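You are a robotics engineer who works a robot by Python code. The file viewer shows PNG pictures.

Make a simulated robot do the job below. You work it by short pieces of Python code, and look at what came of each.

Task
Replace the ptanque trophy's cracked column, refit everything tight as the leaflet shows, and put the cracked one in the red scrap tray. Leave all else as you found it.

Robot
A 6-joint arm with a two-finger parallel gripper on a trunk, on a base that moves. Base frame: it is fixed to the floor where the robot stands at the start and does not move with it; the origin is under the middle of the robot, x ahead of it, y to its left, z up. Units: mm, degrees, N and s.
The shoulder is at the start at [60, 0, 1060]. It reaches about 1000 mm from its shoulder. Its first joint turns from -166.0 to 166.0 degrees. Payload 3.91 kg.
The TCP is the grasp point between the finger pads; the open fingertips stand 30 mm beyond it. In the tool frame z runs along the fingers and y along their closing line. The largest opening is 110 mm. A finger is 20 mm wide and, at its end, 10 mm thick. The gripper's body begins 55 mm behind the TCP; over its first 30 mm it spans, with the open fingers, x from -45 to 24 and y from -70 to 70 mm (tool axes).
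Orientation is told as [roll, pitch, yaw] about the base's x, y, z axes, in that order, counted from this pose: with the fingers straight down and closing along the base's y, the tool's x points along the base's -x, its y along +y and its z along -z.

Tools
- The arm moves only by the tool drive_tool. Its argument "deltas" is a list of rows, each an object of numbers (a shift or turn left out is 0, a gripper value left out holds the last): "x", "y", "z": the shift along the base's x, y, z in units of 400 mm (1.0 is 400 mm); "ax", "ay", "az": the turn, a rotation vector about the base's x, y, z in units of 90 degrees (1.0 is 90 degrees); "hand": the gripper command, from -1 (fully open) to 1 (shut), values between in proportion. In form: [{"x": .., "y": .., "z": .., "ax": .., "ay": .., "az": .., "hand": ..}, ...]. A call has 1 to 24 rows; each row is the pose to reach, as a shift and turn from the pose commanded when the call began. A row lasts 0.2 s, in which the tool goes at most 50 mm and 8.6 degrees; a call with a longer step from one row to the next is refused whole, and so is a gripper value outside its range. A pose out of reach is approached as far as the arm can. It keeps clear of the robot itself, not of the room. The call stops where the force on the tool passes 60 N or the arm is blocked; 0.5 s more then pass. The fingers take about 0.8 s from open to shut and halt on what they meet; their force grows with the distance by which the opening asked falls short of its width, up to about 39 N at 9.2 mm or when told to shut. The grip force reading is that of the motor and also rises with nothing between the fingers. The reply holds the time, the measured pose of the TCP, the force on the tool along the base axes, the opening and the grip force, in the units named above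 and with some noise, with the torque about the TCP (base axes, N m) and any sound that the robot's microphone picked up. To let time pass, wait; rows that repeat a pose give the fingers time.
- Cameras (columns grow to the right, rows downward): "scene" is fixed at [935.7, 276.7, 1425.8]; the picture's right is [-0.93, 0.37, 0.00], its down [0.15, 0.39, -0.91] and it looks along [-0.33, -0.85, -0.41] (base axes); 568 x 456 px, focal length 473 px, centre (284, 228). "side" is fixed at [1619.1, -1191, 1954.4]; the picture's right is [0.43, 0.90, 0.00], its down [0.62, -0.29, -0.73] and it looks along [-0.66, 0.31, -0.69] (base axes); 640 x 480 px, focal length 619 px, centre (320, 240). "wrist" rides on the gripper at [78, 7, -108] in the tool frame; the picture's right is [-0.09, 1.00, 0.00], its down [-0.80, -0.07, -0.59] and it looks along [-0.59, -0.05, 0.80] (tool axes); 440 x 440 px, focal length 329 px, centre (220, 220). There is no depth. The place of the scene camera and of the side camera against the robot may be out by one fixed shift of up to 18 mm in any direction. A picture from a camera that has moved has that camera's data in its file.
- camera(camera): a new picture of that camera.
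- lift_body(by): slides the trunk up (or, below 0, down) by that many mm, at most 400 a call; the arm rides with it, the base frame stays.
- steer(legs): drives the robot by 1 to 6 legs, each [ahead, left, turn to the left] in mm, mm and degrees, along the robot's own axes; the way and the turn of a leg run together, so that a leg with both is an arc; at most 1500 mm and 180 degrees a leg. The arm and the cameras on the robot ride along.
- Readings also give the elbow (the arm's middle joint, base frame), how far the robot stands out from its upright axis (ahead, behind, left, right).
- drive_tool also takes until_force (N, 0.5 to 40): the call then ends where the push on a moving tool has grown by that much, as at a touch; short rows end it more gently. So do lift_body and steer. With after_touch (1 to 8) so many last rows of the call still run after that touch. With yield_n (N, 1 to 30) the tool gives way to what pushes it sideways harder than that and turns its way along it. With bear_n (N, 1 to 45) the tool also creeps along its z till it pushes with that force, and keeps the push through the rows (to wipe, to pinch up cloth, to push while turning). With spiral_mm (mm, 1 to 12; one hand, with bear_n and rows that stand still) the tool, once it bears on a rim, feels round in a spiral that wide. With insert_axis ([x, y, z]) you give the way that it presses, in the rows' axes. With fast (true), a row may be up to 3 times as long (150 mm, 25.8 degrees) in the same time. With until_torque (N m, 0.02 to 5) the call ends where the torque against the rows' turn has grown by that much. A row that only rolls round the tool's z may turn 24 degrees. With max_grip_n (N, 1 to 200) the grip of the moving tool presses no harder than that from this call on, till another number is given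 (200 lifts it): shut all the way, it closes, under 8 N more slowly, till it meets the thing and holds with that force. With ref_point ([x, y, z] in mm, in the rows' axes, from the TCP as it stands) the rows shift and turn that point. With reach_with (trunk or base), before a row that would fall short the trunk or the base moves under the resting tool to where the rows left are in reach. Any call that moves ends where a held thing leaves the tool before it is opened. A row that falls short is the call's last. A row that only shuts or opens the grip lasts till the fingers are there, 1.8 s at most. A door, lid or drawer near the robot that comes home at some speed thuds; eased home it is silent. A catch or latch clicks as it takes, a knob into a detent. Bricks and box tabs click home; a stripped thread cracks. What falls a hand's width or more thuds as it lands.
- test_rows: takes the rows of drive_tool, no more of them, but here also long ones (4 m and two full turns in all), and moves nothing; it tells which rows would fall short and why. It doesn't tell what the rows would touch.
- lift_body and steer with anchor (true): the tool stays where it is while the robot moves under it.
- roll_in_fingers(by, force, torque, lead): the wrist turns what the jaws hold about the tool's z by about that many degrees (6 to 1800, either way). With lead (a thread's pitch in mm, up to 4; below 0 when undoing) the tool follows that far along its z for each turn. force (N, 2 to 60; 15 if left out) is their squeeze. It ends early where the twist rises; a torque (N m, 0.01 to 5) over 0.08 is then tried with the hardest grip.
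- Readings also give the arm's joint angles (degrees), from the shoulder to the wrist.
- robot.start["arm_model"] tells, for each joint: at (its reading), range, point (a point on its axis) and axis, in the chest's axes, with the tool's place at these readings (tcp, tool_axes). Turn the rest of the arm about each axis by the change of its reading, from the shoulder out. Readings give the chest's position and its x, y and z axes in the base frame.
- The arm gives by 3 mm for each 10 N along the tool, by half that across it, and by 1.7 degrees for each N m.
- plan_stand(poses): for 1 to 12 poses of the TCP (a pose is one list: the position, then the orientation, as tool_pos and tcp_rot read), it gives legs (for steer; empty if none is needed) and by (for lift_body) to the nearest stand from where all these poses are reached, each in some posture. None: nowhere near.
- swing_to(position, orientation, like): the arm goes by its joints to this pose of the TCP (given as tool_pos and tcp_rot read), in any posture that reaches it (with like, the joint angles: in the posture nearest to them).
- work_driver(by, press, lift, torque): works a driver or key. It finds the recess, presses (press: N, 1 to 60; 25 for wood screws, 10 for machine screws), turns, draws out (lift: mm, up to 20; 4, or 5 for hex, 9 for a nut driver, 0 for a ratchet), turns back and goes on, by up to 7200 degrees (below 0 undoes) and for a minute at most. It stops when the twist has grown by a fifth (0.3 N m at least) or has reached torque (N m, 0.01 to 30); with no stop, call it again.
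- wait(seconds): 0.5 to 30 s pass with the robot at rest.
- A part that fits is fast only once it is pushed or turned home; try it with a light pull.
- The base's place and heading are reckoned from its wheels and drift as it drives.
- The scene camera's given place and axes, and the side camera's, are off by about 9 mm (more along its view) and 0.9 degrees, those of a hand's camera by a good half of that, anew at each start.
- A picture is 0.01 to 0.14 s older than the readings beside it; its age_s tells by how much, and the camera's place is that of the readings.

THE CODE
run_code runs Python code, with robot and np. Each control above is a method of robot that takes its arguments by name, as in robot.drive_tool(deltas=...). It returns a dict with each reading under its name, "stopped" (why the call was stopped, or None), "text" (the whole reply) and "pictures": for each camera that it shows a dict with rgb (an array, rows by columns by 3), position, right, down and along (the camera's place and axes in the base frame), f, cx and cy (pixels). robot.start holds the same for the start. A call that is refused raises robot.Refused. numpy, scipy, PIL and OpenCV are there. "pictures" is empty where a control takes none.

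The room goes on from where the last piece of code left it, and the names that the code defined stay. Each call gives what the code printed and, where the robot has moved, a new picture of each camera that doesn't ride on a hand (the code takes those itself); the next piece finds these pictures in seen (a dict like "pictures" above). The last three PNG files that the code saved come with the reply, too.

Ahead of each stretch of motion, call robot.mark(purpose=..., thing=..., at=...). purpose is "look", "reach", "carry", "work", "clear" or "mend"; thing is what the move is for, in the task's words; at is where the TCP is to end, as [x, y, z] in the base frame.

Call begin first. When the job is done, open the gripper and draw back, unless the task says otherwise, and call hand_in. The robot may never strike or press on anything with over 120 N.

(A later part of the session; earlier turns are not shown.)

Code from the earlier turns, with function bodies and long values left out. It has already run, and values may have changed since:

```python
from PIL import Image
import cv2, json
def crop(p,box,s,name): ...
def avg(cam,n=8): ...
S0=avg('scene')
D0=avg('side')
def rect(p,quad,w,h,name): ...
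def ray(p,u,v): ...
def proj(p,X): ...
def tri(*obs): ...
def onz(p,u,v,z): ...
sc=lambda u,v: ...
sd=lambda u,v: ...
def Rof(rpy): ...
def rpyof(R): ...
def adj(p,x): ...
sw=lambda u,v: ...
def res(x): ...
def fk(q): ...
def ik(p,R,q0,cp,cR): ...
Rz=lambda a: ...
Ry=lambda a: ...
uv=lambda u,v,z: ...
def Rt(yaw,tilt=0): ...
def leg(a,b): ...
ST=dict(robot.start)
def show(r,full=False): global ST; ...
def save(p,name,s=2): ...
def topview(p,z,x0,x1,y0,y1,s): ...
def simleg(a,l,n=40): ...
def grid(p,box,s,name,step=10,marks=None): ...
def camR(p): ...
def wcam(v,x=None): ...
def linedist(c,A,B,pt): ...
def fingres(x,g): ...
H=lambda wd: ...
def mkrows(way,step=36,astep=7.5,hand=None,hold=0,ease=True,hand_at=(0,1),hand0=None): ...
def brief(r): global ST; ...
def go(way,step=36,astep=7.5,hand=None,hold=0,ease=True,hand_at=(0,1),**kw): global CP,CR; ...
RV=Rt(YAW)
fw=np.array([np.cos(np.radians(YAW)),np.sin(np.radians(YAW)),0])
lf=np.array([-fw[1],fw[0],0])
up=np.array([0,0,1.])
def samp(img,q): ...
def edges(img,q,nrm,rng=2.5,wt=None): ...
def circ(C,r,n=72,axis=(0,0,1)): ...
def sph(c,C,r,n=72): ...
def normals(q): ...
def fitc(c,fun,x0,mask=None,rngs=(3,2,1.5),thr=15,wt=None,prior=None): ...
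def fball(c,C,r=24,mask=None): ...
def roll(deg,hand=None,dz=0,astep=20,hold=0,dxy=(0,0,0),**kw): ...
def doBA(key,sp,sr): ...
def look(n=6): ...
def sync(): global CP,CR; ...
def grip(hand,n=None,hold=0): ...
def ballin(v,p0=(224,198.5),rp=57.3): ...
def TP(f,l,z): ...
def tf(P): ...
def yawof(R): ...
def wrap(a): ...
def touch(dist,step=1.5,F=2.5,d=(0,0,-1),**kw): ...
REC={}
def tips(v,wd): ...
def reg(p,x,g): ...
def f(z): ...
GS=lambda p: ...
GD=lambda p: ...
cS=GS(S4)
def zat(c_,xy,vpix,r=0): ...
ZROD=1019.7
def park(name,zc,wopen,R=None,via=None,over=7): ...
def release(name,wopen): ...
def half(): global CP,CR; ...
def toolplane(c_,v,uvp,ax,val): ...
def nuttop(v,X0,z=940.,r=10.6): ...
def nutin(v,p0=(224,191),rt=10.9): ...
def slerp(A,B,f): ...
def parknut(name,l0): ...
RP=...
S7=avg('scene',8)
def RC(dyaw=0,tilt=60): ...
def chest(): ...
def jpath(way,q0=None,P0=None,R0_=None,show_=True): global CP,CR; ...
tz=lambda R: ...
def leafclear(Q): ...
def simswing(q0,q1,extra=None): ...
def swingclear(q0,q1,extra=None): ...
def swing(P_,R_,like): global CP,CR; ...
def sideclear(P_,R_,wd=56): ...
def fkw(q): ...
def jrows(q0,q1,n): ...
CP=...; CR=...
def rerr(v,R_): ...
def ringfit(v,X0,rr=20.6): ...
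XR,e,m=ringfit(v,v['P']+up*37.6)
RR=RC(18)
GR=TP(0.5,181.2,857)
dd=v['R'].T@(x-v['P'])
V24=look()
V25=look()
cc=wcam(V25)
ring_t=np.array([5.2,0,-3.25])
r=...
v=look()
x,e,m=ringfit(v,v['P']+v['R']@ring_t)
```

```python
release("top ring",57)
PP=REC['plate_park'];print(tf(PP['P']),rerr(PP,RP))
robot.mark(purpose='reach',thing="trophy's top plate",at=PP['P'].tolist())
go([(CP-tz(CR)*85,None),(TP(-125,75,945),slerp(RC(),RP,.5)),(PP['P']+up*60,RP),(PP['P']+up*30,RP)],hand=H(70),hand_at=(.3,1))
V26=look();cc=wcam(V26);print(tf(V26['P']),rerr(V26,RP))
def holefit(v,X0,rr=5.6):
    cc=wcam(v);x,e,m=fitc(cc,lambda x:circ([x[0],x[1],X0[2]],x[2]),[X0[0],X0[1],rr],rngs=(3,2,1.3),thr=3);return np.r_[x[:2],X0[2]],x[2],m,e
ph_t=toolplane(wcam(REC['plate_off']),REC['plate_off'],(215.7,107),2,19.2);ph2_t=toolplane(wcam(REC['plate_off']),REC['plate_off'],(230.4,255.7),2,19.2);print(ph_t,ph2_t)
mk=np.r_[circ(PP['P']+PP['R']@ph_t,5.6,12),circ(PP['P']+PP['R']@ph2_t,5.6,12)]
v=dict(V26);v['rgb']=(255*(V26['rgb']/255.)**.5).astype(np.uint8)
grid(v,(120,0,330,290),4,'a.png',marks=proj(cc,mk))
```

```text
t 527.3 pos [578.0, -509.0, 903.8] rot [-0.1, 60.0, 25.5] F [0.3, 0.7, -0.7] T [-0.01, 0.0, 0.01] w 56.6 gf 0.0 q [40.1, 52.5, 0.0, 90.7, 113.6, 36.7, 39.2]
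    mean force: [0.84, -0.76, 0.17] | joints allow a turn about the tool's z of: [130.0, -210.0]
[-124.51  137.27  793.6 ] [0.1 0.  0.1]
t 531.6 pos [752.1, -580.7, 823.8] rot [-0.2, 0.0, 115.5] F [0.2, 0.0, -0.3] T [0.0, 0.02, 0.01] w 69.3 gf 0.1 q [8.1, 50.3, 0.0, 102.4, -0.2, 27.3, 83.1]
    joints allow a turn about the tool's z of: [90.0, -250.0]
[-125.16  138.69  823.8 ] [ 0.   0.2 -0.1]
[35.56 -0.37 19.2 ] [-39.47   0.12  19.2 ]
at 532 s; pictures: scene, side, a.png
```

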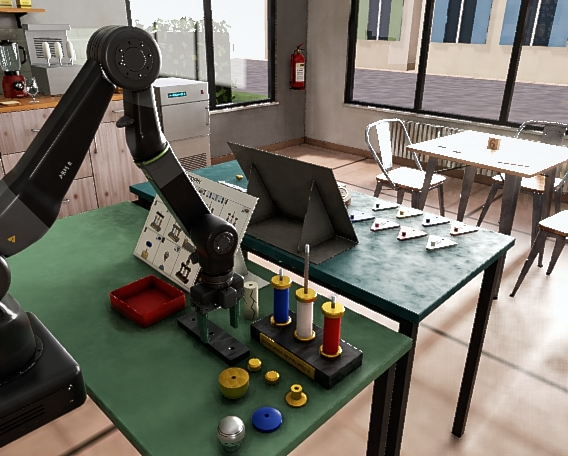

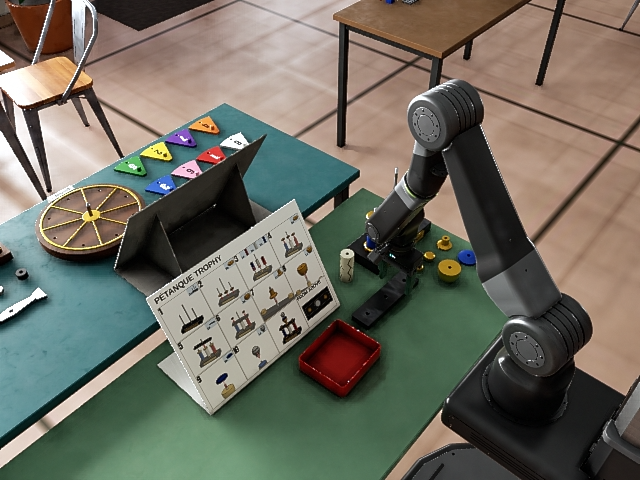

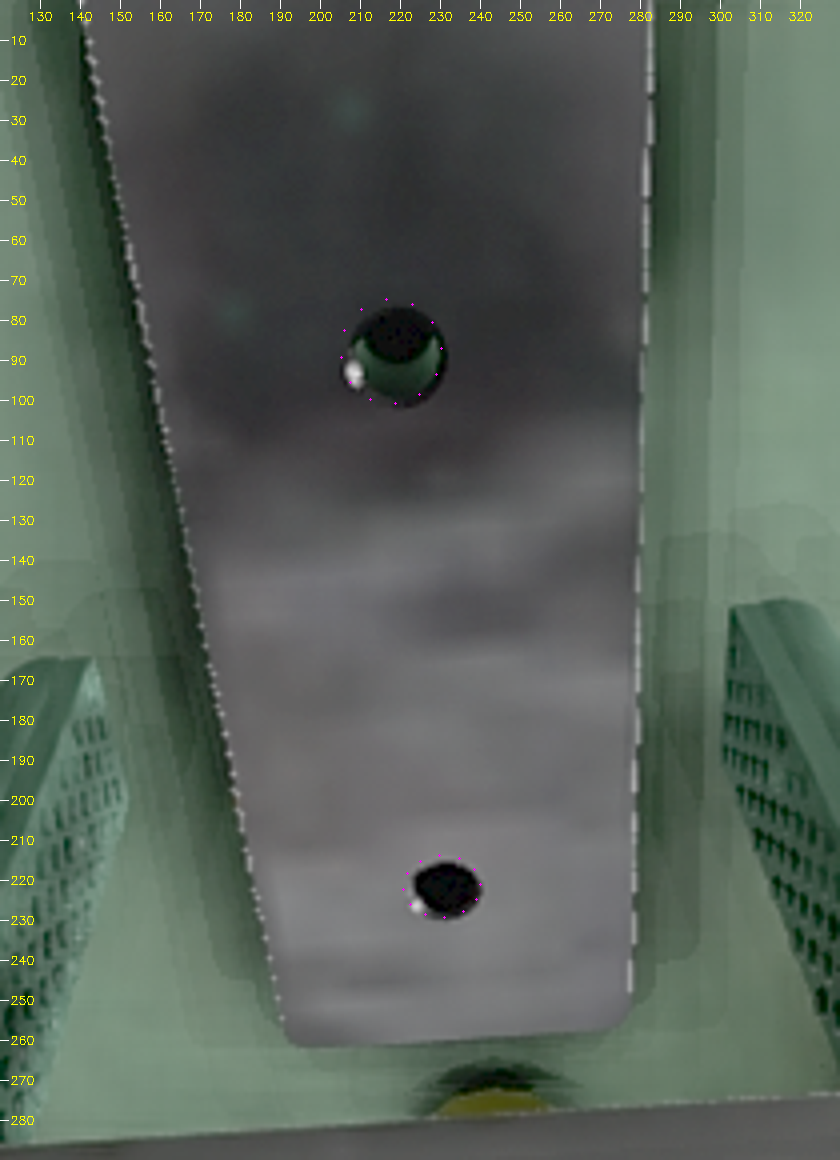

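```python
half()
go([(PP['P']+fw*0.3-lf*0.5,RP)],step=14)
r=grip(1,200,hold=1)
assert 53<r['grip_width']<57
robot.mark(purpose='carry',thing="trophy's top plate (onto the three rods)",at=TP(0,-36,943).tolist())
go([(CP+up*100,None),(TP(-105,75,1060),RP),(TP(-10,-25,1082),RP),(TP(0,-35.8,1078),RP)],step=30)
V27=look();cc=wcam(V27);print(tf(V27['P']),rerr(V27,RP),tf(REC['plate_off']['P']),rerr(REC['plate_off'],RP))
def gam(v,g=.55): w_=dict(v);w_['rgb']=(255*(v['rgb']/255.)**g).astype(np.uint8);return w_
Image.fromarray(np.vstack([np.hstack([grid(gam(v),bx,10,None,5) for v in(REC['plate_off'],V27)]) for bx in((190,82,245,132),(203,235,258,275))])).save('a.png')
Image.fromarray(np.hstack([grid(v,(60,0,390,290),2,None,20) for v in(REC['plate_off'],V27)])).save('b.png')
```

```text
t 532.8 pos [749.7, -578.9, 793.7] rot [-0.1, 0.1, 115.5] F [-1.0, -0.6, -0.3] T [-0.03, 0.01, -0.01] w 69.3 gf 0.0 q [8.4, 54.6, 0.0, 101.6, -0.1, 23.8, 82.8]
    joints allow a turn about the tool's z of: [90.0, -250.0]
t 534.2 pos [751.2, -577.9, 795.0] rot [-0.2, -0.1, 115.9] F [0.8, 0.8, 2.5] T [-0.11, 0.08, 0.06] w 54.9 gf 39.0 q [8.3, 54.6, 0.0, 101.7, -0.3, 23.9, 82.6]
    mean force: [-0.27, -0.01, 1.51] | joints allow a turn about the tool's z of: [90.0, -250.0]
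t 537.8 pos [563.5, -477.6, 1077.7] rot [-0.2, -0.3, 115.8] F [0.6, 0.3, -4.9] T [0.16, 0.04, 0.0] w 54.9 gf 38.6 q [23.4, 43.7, 0.0, 58.0, -0.4, 78.2, 67.4]
    joints allow a turn about the tool's z of: [100.0, -240.0]
[   0.38  -35.78 1077.7 ] [-0.3  0.2  0.2] [   0.74  -35.73 1063.4 ] [ 0.1  0.1 -0.1]
at 538 s; pictures: scene, side, a.png, b.png
```

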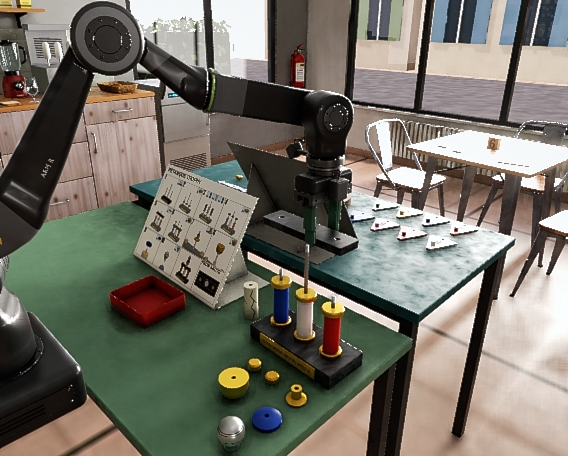

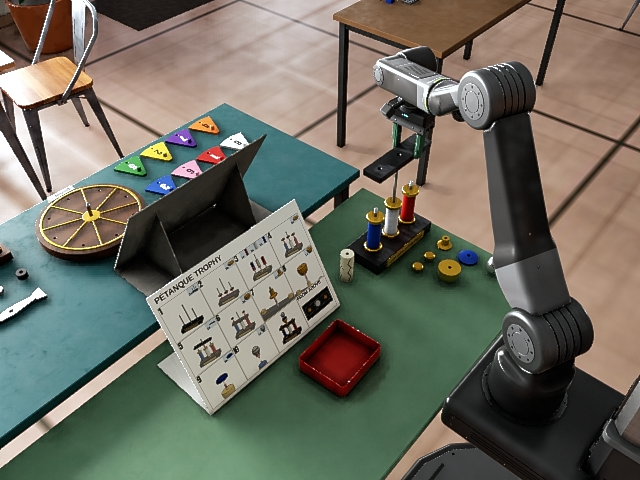

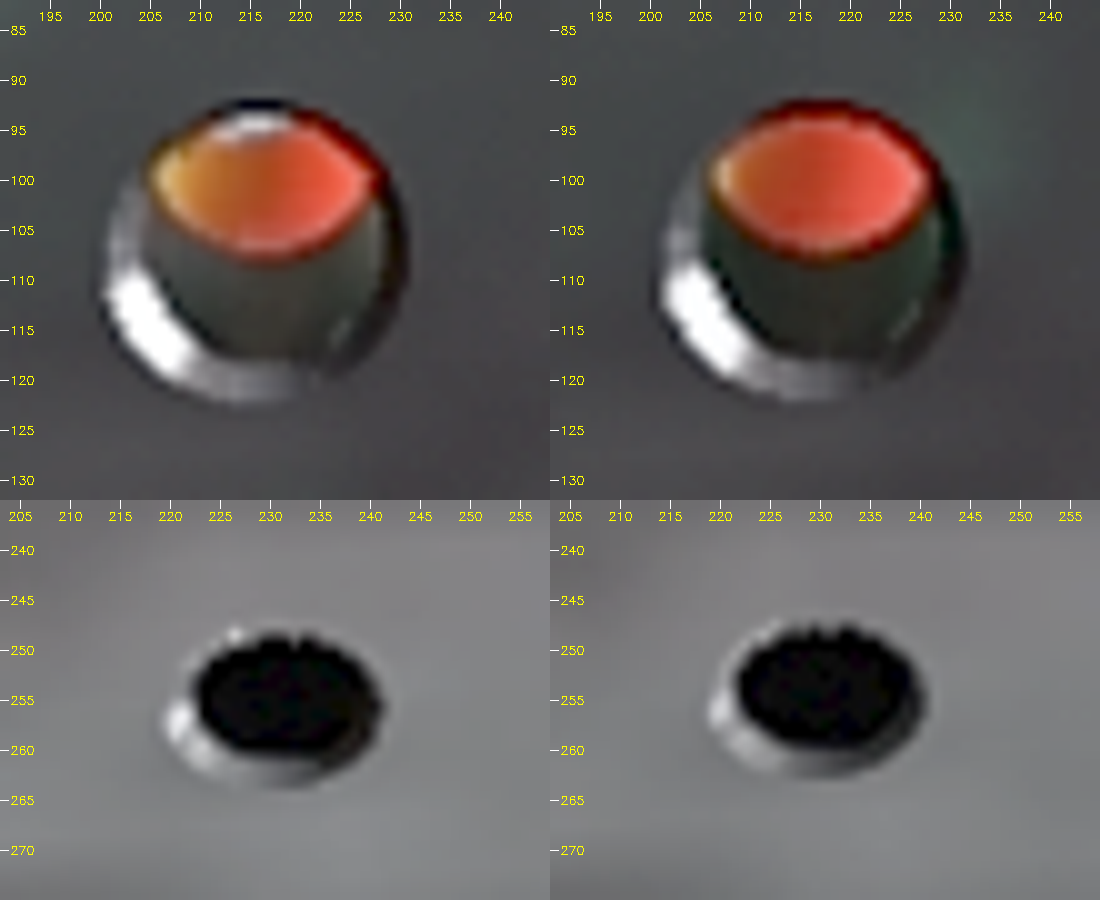

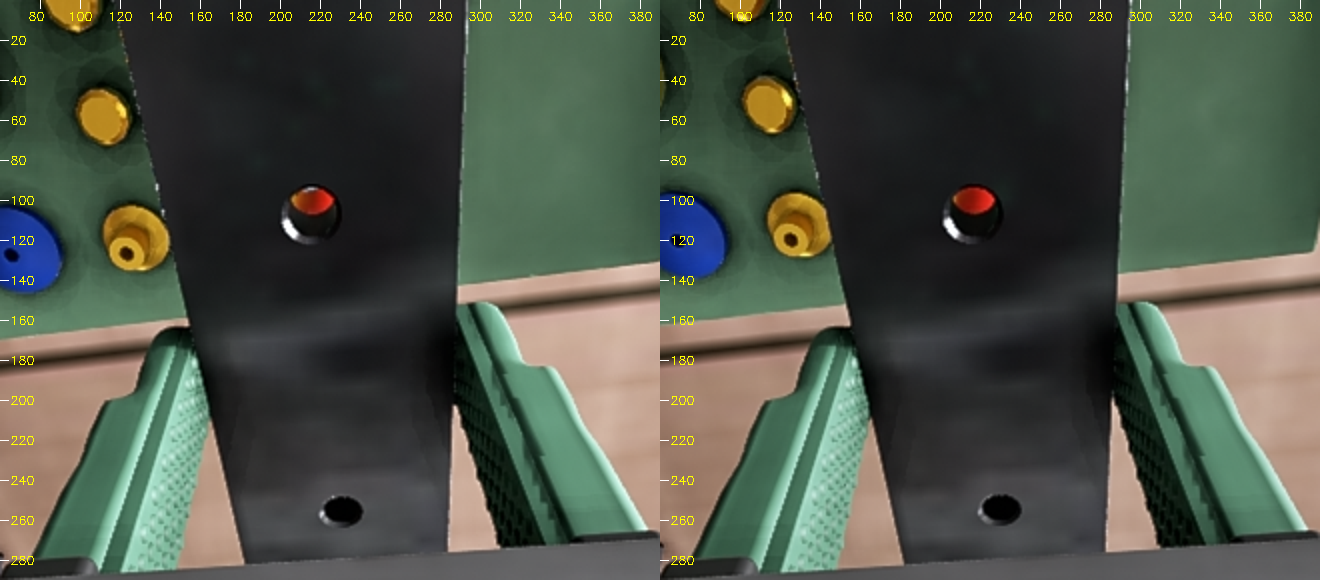

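```python
go([(CP-up*18,None)],step=12)
r=go([(CP-up*22,None)],step=2,ease=False,until_force=4);print(tf(ST['tool_pos']))
if not r['stopped']:
    r=go([(CP-up*(ST['tool_pos'][2]-975),None)],step=10,until_force=7);print(tf(ST['tool_pos']))
V28=look();cc=wcam(V28);print(rerr(V28,RP),tf(REC['plate_mid']['P']),rerr(REC['plate_mid'],RP))
Image.fromarray(np.hstack([grid(gam(v,.7),(120,0,330,290),3.3,None) for v in(REC['plate_mid'],V28)])).save('a.png')
grid(avg('scene',4),(255,215,375,330),8,'b.png')
```

```text
t 538.7 pos [563.7, -477.5, 1058.2] rot [-0.2, -0.3, 115.8] F [0.3, -0.3, -5.1] T [0.12, 0.07, -0.02] w 54.9 gf 39.0 q [23.4, 44.6, 0.0, 59.5, -0.4, 75.7, 67.3]
    joints allow a turn about the tool's z of: [100.0, -240.0]
t 541.3 pos [563.6, -477.1, 1039.4] rot [-0.2, -0.2, 115.8] F [0.2, -0.6, -3.1] T [0.11, 0.07, -0.02] w 54.9 gf 39.1 q [23.4, 45.7, 0.0, 60.9, -0.3, 73.2, 67.3]
    joints allow a turn about the tool's z of: [100.0, -240.0]
[   0.07  -36.18 1039.4 ]
t 543.3 pos [563.3, -477.8, 1008.9] rot [-0.1, -0.2, 115.8] F [1.2, -2.9, -6.4] T [0.07, 0.05, -0.05] w 54.9 gf 38.9 q [23.5, 47.4, 0.0, 62.9, -0.2, 69.5, 67.3]
    joints allow a turn about the tool's z of: [100.0, -240.0] | stopped in row 5: the force on the tool changed by as much as was asked; the commanded pose now lies on the row's line, as far along as the tool got
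[   0.65  -35.68 1008.9 ]
[-0.2  0.1  0.2] [ -1.24 -35.   972.6 ] [ 0.   0.  -0.1]
at 543 s; pictures: scene, side, a.png, b.png
```

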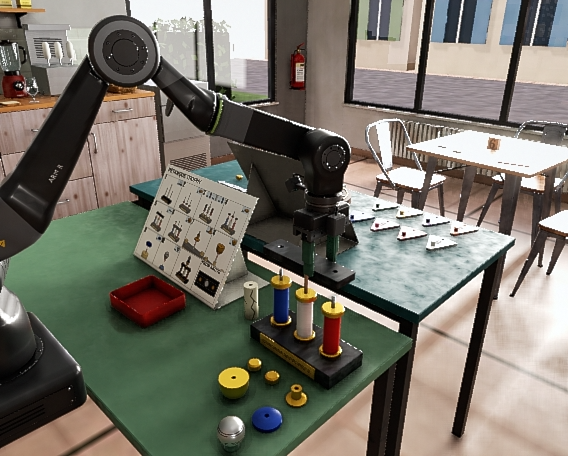

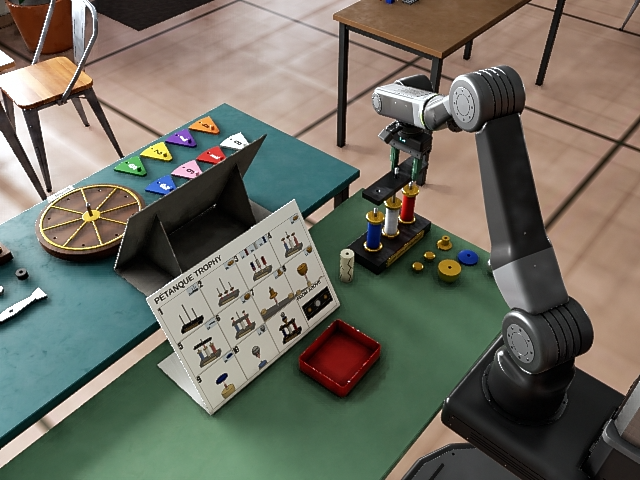

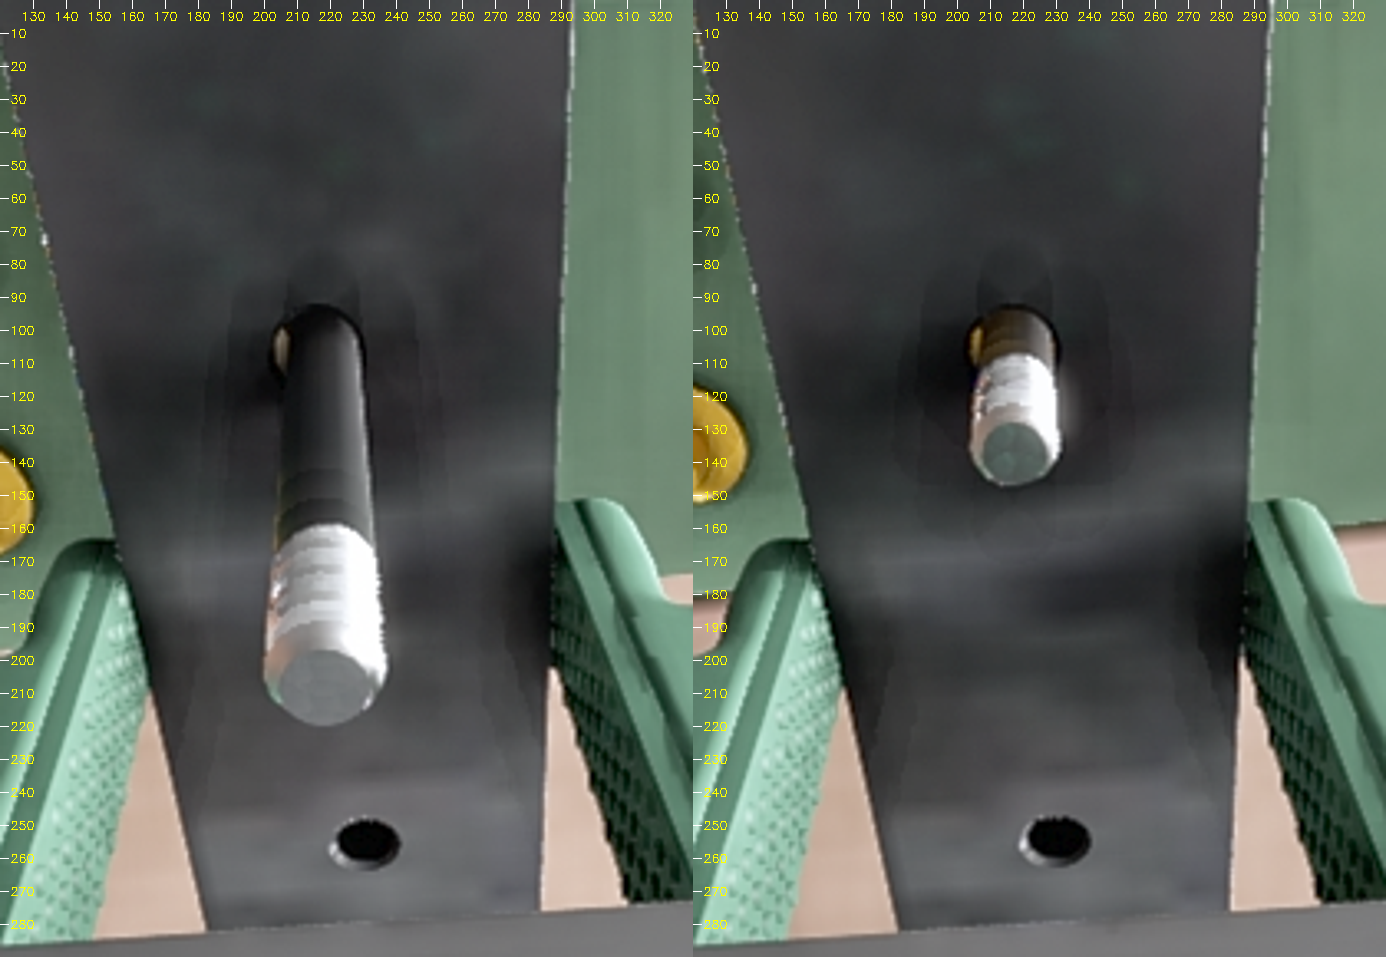

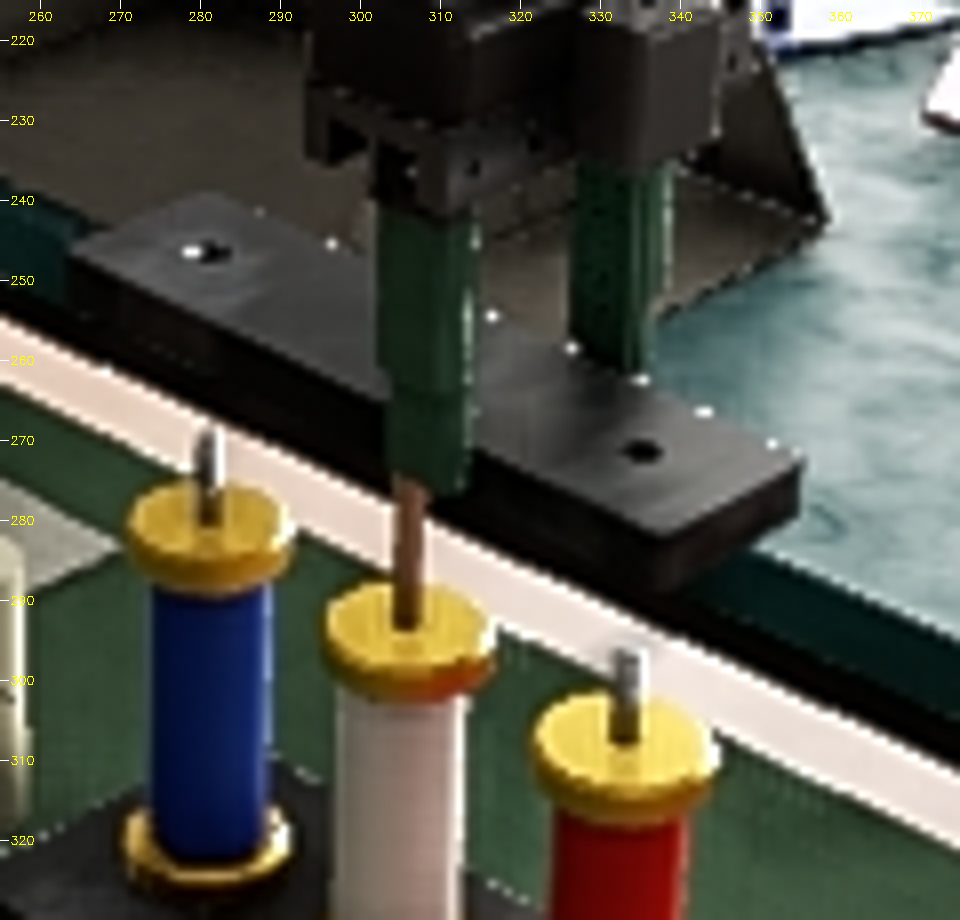

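```python
r=go([(CP+lf*0.9-up*6,None),(CP+lf*0.9-up*34.5,None)],step=6,until_force=8,hold=2);print(tf(ST['tool_pos']))
V28=look();cc=wcam(V28);print(rerr(V28,RP))
S10=avg('scene',8)
Image.fromarray(np.hstack([grid(gam(v,.7),(120,0,330,290),3.3,None) for v in(REC['plate_mid'],V28)])).save('a.png')
grid(S10,(255,215,375,330),8,'b.png',marks=proj(cS,[V28['P']+V28['R']@(np.array([35.6+k*75,-0.13+k*.3,20])) for k in(-1,1)]+[TP(0,k*75,V28['P'][2]-20) for k in(-1,1)]))
print([tf(V28['P']+V28['R']@(np.array([35.6+k*75,-0.13+k*.05,34]))) for k in(-1,0,1)])
print([tf(REC['plate_on']['P']+REC['plate_on']['R']@(np.array([35.56+k*75,-0.37-k*.49,34]))) for k in(-1,0,1)])
```

```text
t 545.5 pos [563.3, -477.5, 975.7] rot [0.0, -0.4, 115.9] F [-0.6, 1.0, -5.0] T [0.15, 0.08, 0.0] w 54.9 gf 38.6 q [23.2, 49.8, 0.0, 64.8, -0.4, 65.3, 67.6]
    mean force: [-0.62, 0.75, -4.59] | joints allow a turn about the tool's z of: [100.0, -240.0]
[  0.52 -35.95 975.7 ]
[-0.4 -0.   0.3]
[array([  0.54, -75.59, 941.98]), array([  0.2 ,  -0.59, 941.45]), array([ -0.14,  74.41, 940.93])]
[array([  0.23, -75.2 , 909.13]), array([ -0.  ,  -0.2 , 909.26]), array([ -0.23,  74.8 , 909.39])]
at 545 s; pictures: scene, side, a.png, b.png
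```

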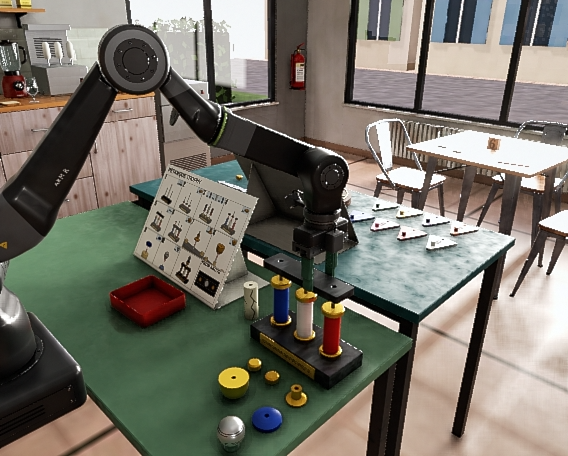

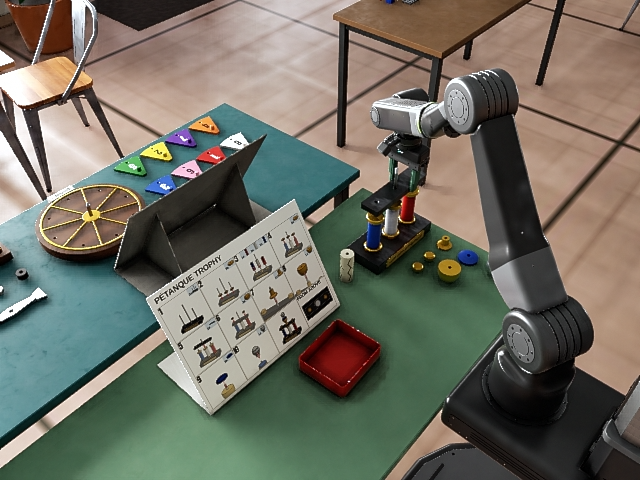

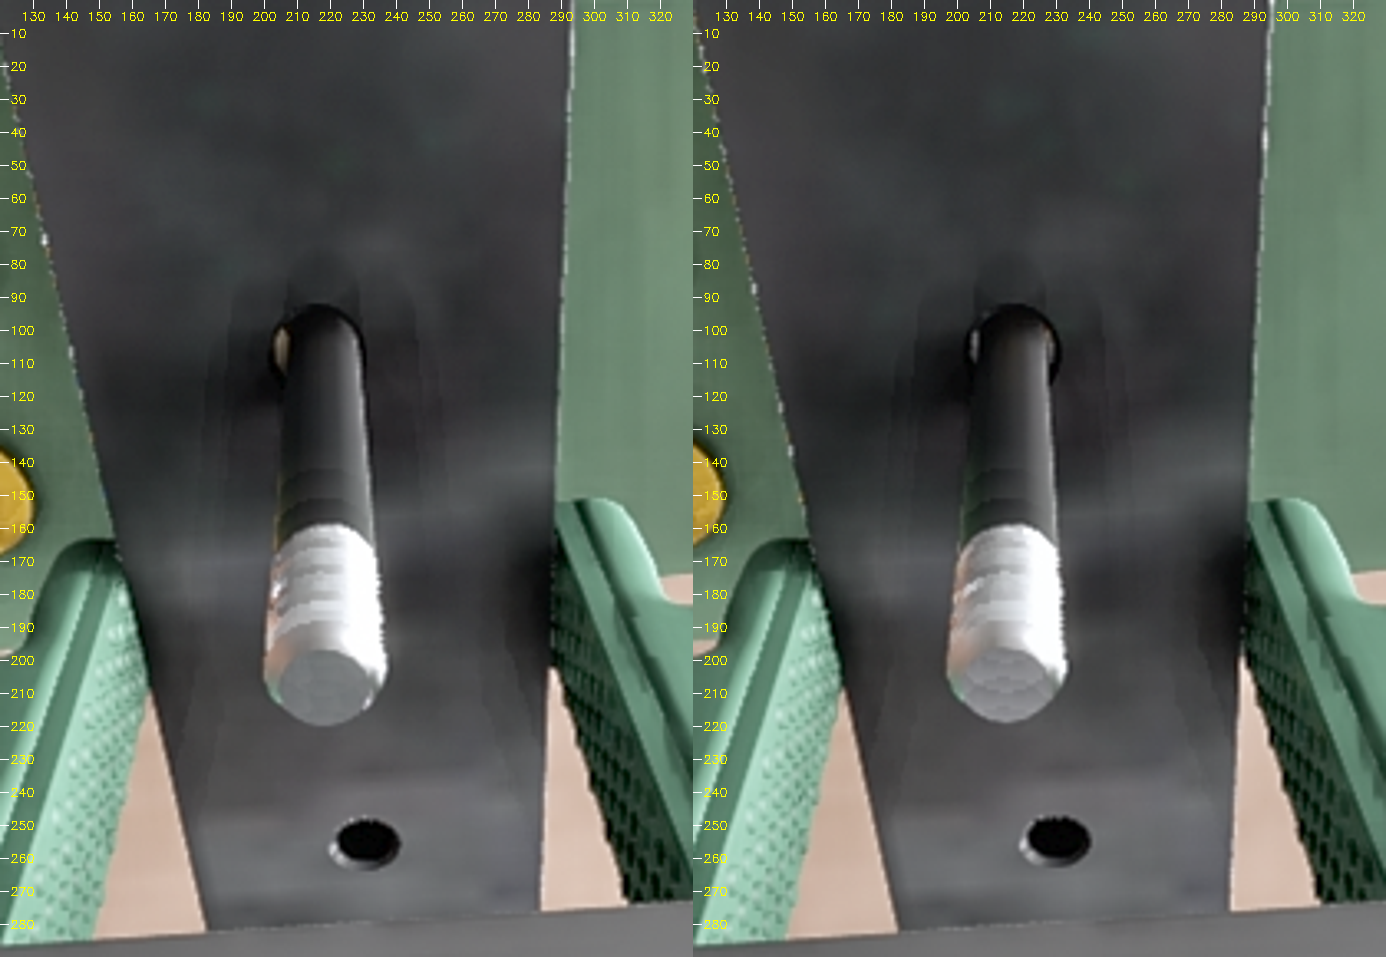

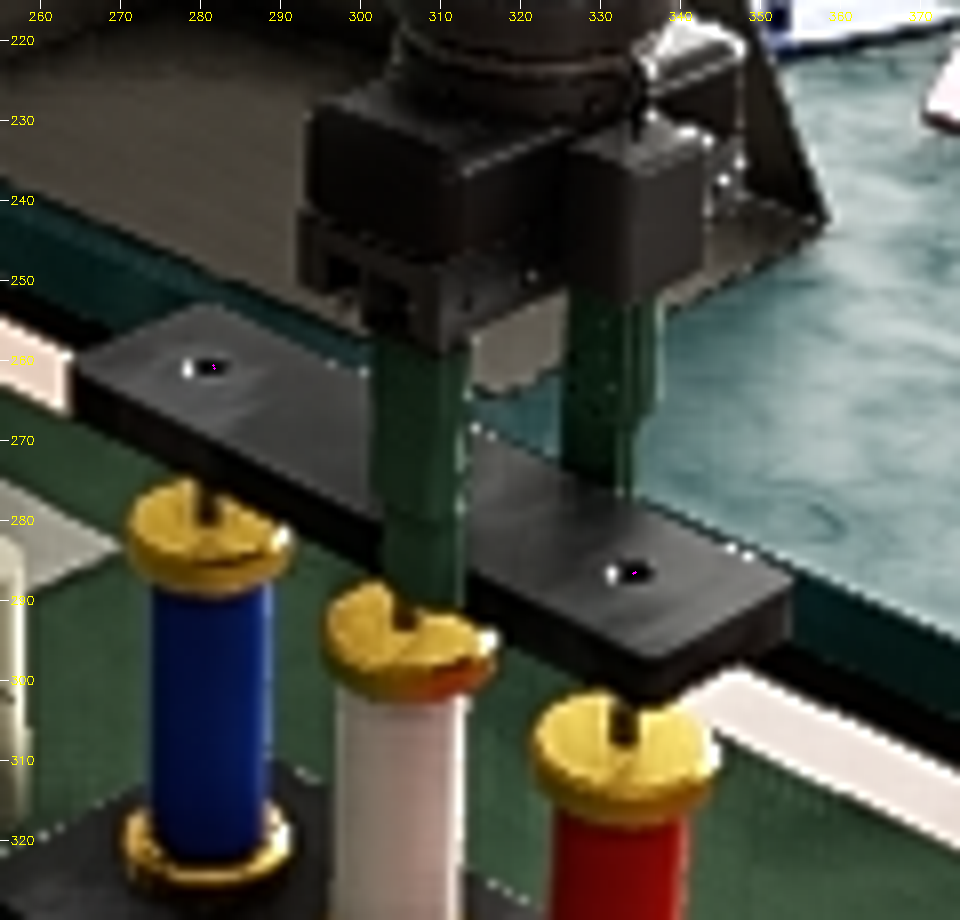

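```python
r=go([(CP-up*37,None)],step=1.6,ease=False,until_force=8);print(tf(ST['tool_pos']))
v=look();REC['plate_seated']=v;print(rerr(v,RP))
grid(avg('scene',4),(255,215,375,330),8,'b.png')
```

```text
t 550.8 pos [564.8, -475.8, 943.3] rot [-0.1, -0.1, 115.9] F [-0.1, 0.8, -3.0] T [0.04, 0.0, -0.04] w 54.9 gf 38.7 q [23.5, 52.2, 0.0, 65.7, -0.2, 62.0, 67.3]
    joints allow a turn about the tool's z of: [100.0, -240.0] | stopped in row 24: the force on the tool changed by as much as was asked; the commanded pose now lies on the row's line, as far along as the tool got
[ -1.57 -36.84 943.3 ]
[-0.1  0.1  0.3]
at 551 s; pictures: scene, side, b.png
```

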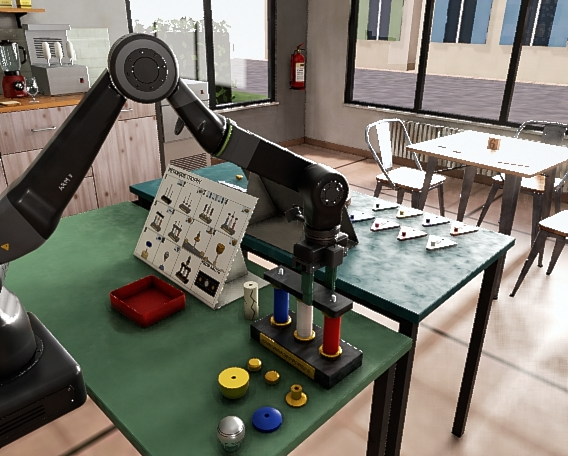

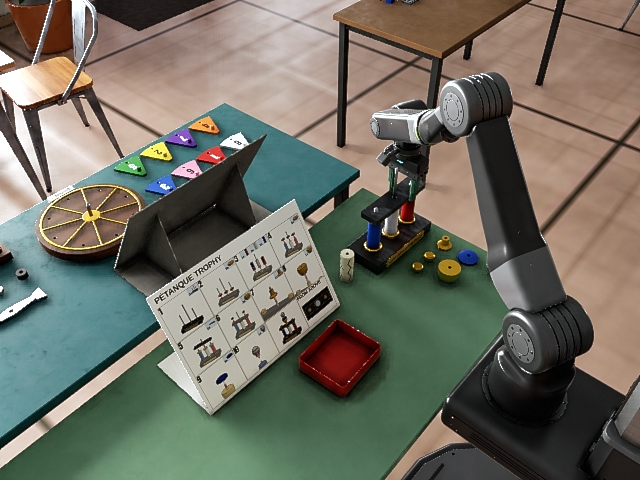

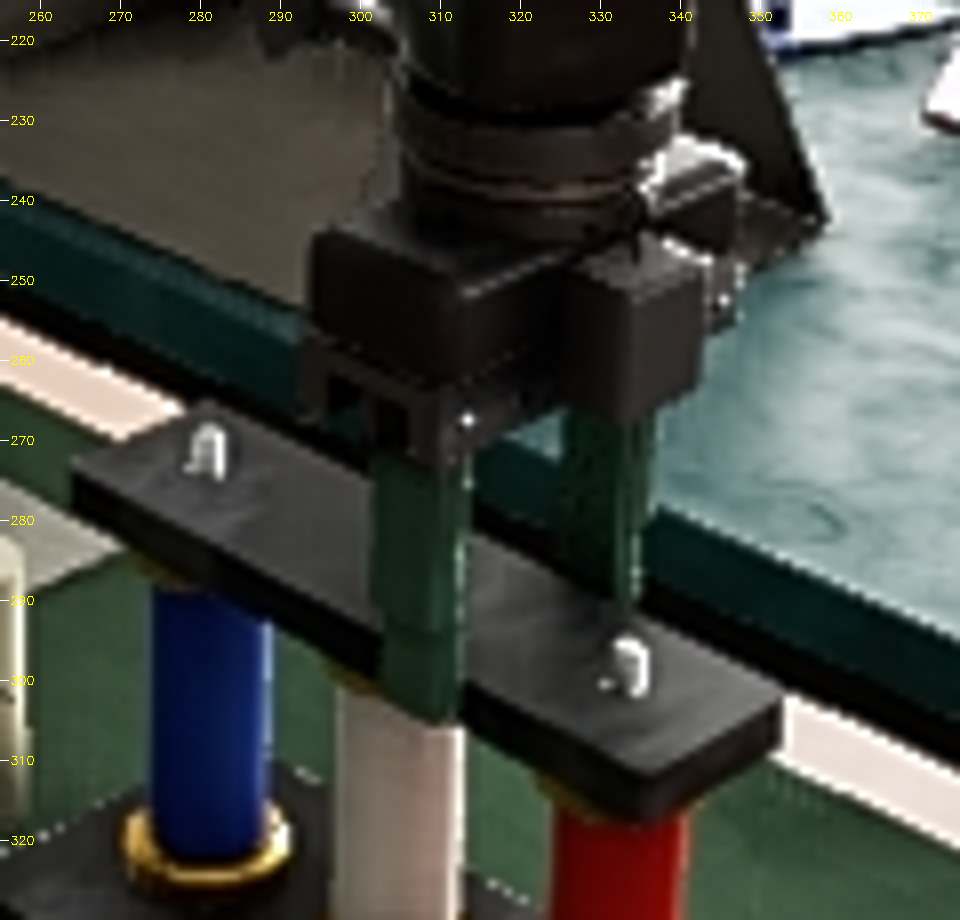

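```python
release("trophy's top plate",70)
ZN=775.0
def nutz(v,X0,z):
    cc=wcam(v);x,e,m=fitc(cc,lambda x:circ([x[0],x[1],z],x[2]),[X0[0],X0[1],10.9],rngs=(3.5,2,1.3),thr=6);return np.array([x[0],x[1],z]),x[2],m,e
NP={}
for n in('nutR','nutB'):
    v=REC[n+'_park'];X,rr,m,e=nutz(v,onz(wcam(v),224.3,190.5,ZN),ZN);NP[n]=X;print(n,tf(X),rr,m)
X=NP['nutB']
robot.mark(purpose='reach',thing="cap nut for the blue side",at=[X[0],X[1],793.5])
go([(CP+up*60,None),(TP(-90,-30,1000),slerp(RP,RV,.3)),(X+up*150,RV),(X+up*45,RV)],hand=H(44),hand_at=(.4,1))
v=look();X2,rr,m,e=nutz(v,X,ZN);print(tf(X2),rr,m,tf(v['P']))
grid(v,(140,60,330,260),4,'a.png',marks=e)
grid(avg('scene',4),(255,215,375,330),8,'b.png')
```

```text
t 551.3 pos [565.2, -477.1, 944.6] rot [-0.2, -0.1, 115.9] F [0.1, -0.5, 1.0] T [-0.01, -0.03, -0.03] w 69.6 gf 0.1 q [23.4, 52.2, 0.0, 65.8, -0.2, 62.1, 67.3]
    mean force: [-0.35, 0.0, -1.2] | joints allow a turn about the tool's z of: [100.0, -240.0]
nutR [-116.03  -24.24  775.  ] 11.007337414914103 0.27003527327604937
nutB [-117.2    29.17  775.  ] 10.999798202805412 0.15540998977929693
t 555.3 pos [697.8, -485.5, 821.5] rot [0.3, 0.1, -154.5] F [-0.5, -0.5, -0.5] T [0.0, -0.01, 0.0] w 44.1 gf 0.1 q [21.6, 53.5, 0.0, 93.6, 0.2, 33.0, -20.7]
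    joints allow a turn about the tool's z of: [190.0, -150.0]
[-118.13   30.1   775.  ] 10.878743561833737 0.2000412598371648 [-117.32   29.38  821.5 ]
at 555 s; pictures: scene, side, a.png, b.png
```

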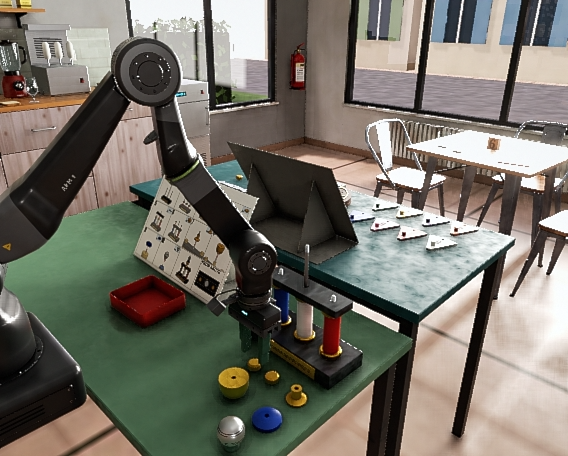

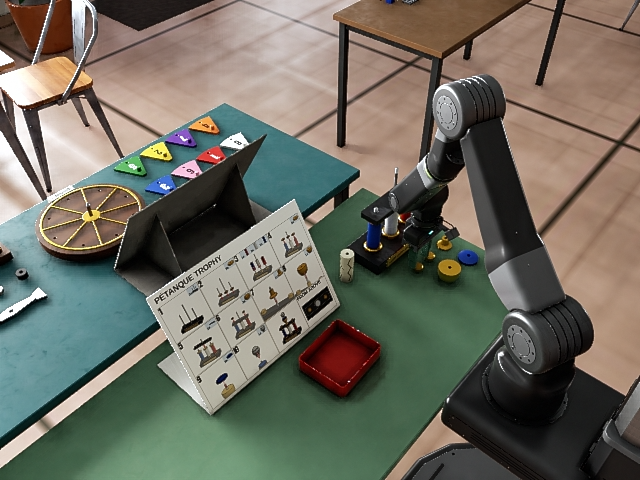

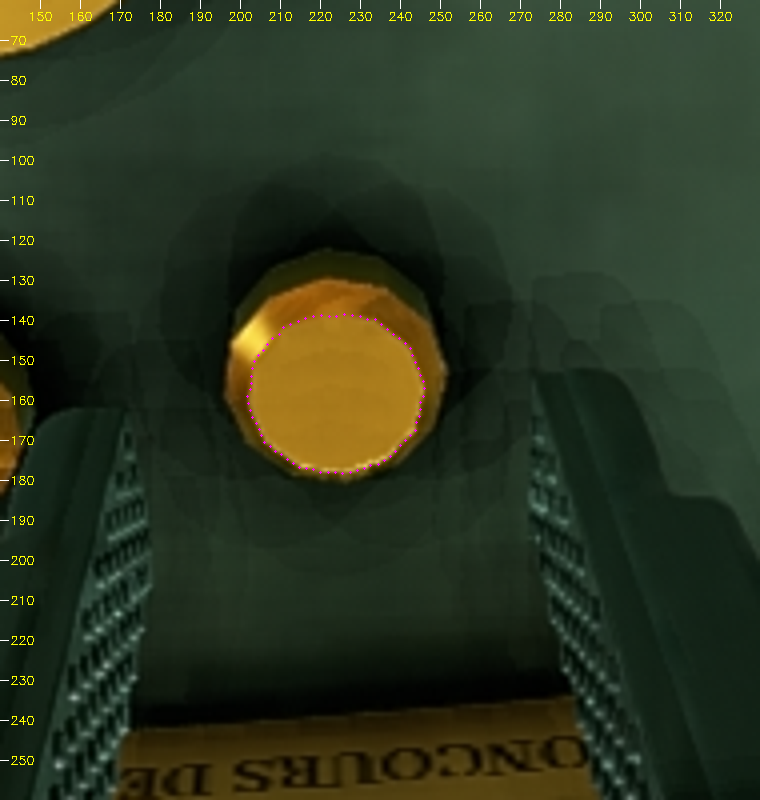

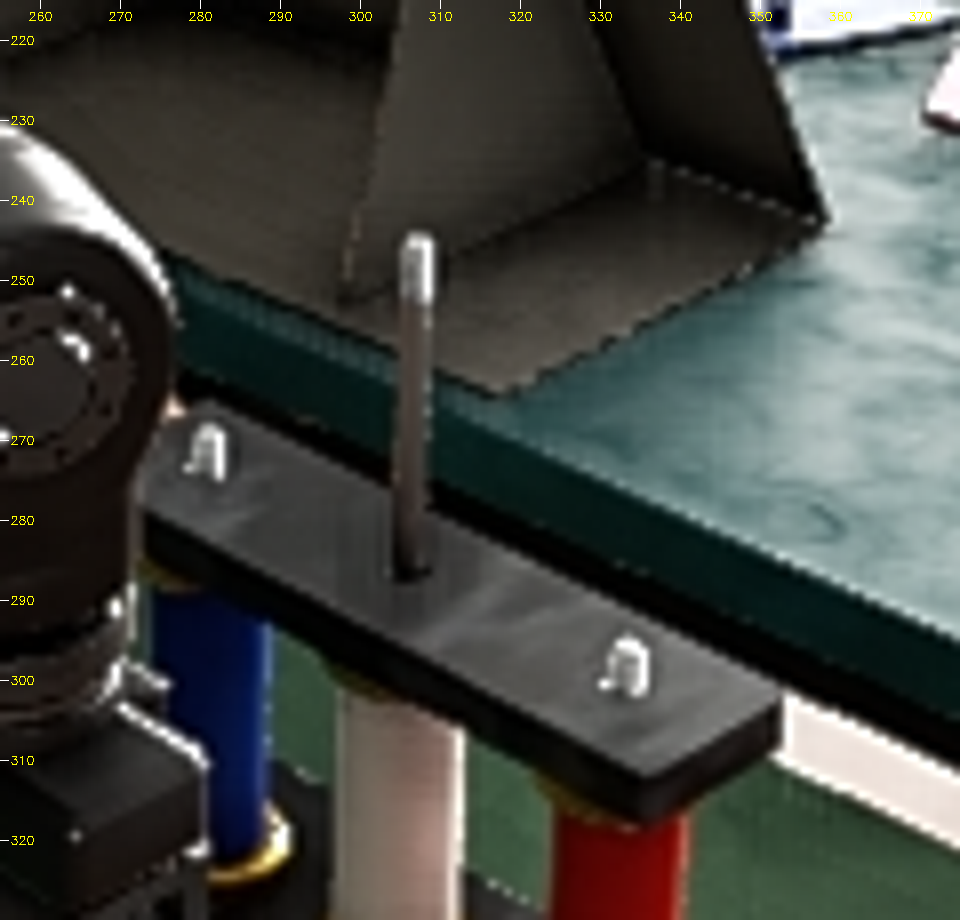

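```python
def picknut(name,X2,l0,dyaw):
    half()
    go([(np.r_[X2[:2],793.0],RV)],step=14,hand=H(40))
    r=grip(1,25,hold=1);assert 25<r['grip_width']<30
    v=look();X3,rr,m,e=nutz(v,X2,ZN);nt=v['R'].T@(X3-v['P']);print('in hand',nt,rr,m);REC[name+'_pick']=v
    RN=Rz(dyaw)@RV
    robot.mark(purpose='carry',thing="cap nut (onto its rod)",at=TP(0,l0,964).tolist())
    go([(CP+up*110,slerp(RV,RN,.15)),(TP(-85,(l0+tf(X2)[1])/2,1010),slerp(RV,RN,.55)),(TP(-8,l0,1018),RN),(TP(0,l0,1005),RN)],astep=8.2)
    v=look();cc=wcam(v);REC[name+'_hover']=v
    grid(v,(180,90,270,220),8,'a.png',5,marks=proj(cc,circ(TP(0,l0,936),3,16)))
    print(tf(v['P']),rerr(v,RN))
    return nt,RN
nt,RN=picknut('nutB',(X+X2)/2,75,135)
```

```text
t 556.4 pos [698.4, -486.8, 792.0] rot [0.0, 0.0, -154.7] F [0.4, 0.5, -0.1] T [0.01, 0.02, 0.02] w 40.0 gf 0.2 q [21.4, 57.1, 0.0, 93.3, 0.0, 29.5, -20.3]
    joints allow a turn about the tool's z of: [190.0, -150.0]
t 557.6 pos [698.3, -486.9, 792.3] rot [0.1, 0.2, -154.6] F [0.6, 0.8, 2.3] T [-0.01, -0.01, -0.02] w 28.0 gf 22.0 q [21.4, 57.1, 0.0, 93.1, 0.0, 29.8, -20.3]
    mean force: [-0.14, 0.09, 1.36] | joints allow a turn about the tool's z of: [190.0, -150.0]
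in hand [ 0.47 -0.05 17.3 ] 10.981686672835918 0.21818482249775387
t 562.5 pos [609.7, -577.4, 1004.0] rot [0.0, 0.0, -19.8] F [0.3, -1.5, -0.9] T [0.0, 0.0, -0.04] w 28.0 gf 22.3 q [13.0, 43.0, 0.0, 72.2, 0.1, 64.8, -146.7]
    joints allow a turn about the tool's z of: [320.0, -20.0]
[   1.84   74.19 1004.  ] [ 0.   0.  -0.4]
at 563 s; pictures: scene, side, a.png
```

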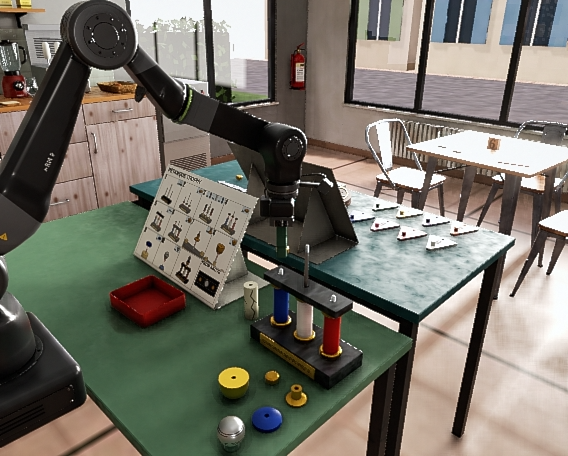

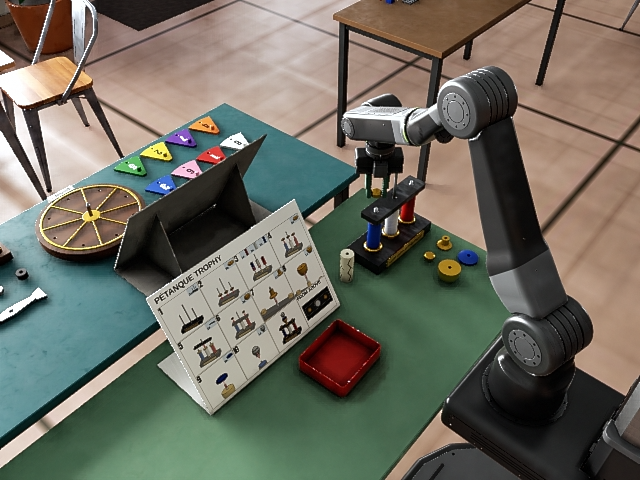

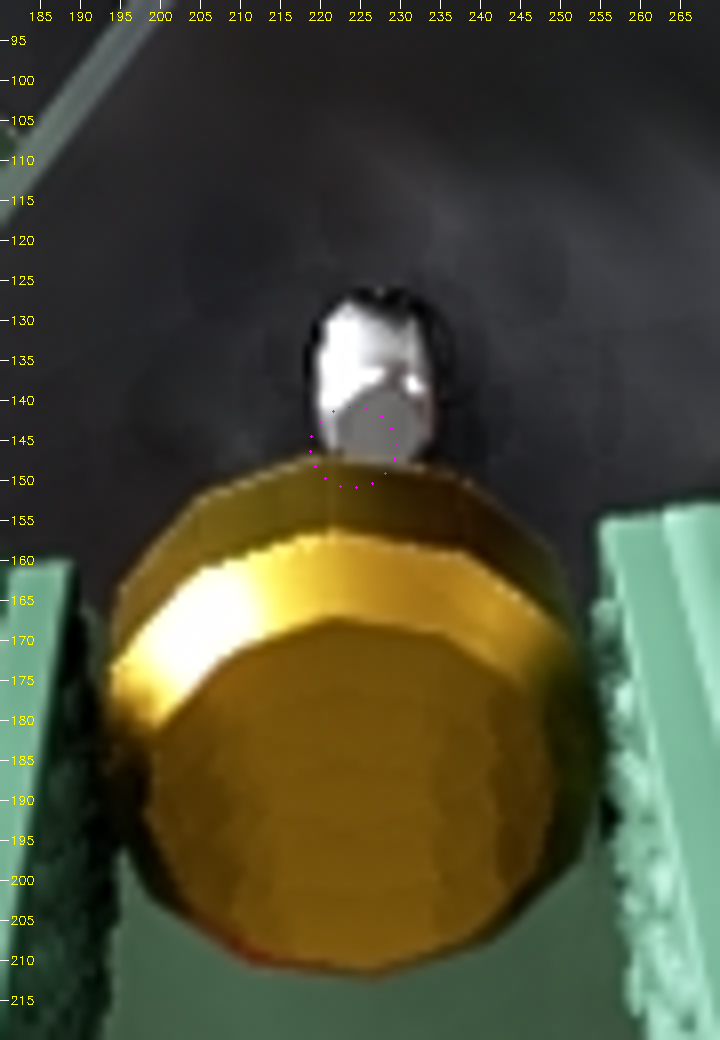

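```python
S11=avg('scene',8);D11=avg('side',8)
def shift(a,b,box):
    A=cv2.cvtColor(a['rgb'],cv2.COLOR_RGB2GRAY).astype(np.float32);B_=cv2.cvtColor(b['rgb'],cv2.COLOR_RGB2GRAY).astype(np.float32)
    x0,y0,x1,y1=box;M=np.float32([[1,0,x0],[0,1,y0]])
    cc_,M=cv2.findTransformECC(A[y0:y1,x0:x1],B_,M,cv2.MOTION_TRANSLATION,(3,100,1e-6),None,1);return np.round(M[:,2]-[x0,y0],2),round(cc_,3)
for n,bx in dict(baseR=(315,335,368,392),baseB=(246,312,296,350),rod=(298,240,316,262)).items(): print(n,shift(S7,S11,bx),shift(S0,S11,bx) if n!='rod' else '')
print(shift(D0,D11,(344,240,390,278)))
print([zat(cS,TP(0,l_,0),vp) for l_,vp in((75,269.0),(-75,295.8))])
v=REC['nutB_hover'];cc=wcam(v)
for z_ in(934,935,936): print(tf(onz(cc,227.1,143.3,z_)))
print(tf(onz(cc,226.6,134.5,924)),'camera-given',tf(v['Pc']))
X,rr,m,e=nutz(v,v['P']+v['R']@nt,v['P'][2]-nt[2]);print(v['R'].T@(X-v['P']))
grid(v,(0,0,440,300),2.7,'a.png',20,marks=proj(cc,[TP(a,b,924) for a in(-26.8,26.8) for b in np.linspace(-105,105,22)]+[TP(a,105,924) for a in np.linspace(-26,26,7)]+[TP(a,b,792) for a in(-53,53) for b in np.linspace(-119,119,12)]+[TP(a,119,792) for a in np.linspace(-53,53,7)]))
```

```text
baseR (array([0.01, 0.01]), 0.993) (array([ 0.46, -0.1 ]), 0.935)
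baseB (array([-0.11,  0.02]), 0.931) (array([ 0.3 , -0.23]), 0.857)
rod (array([ 0.01, -0.13]), 0.984) 
(array([-0.11, -0.23]), 0.575)
[np.float64(935.2000000000444), np.float64(934.9000000000443)]
[ -0.84  73.38 934.  ]
[ -0.54  73.06 935.  ]
[ -0.24  72.75 936.  ]
[ -0.11  72.59 924.  ] camera-given [   2.7    75.71 1003.99]
[ 0.58 -0.09 17.3 ]
at 563 s; pictures: a.png
```

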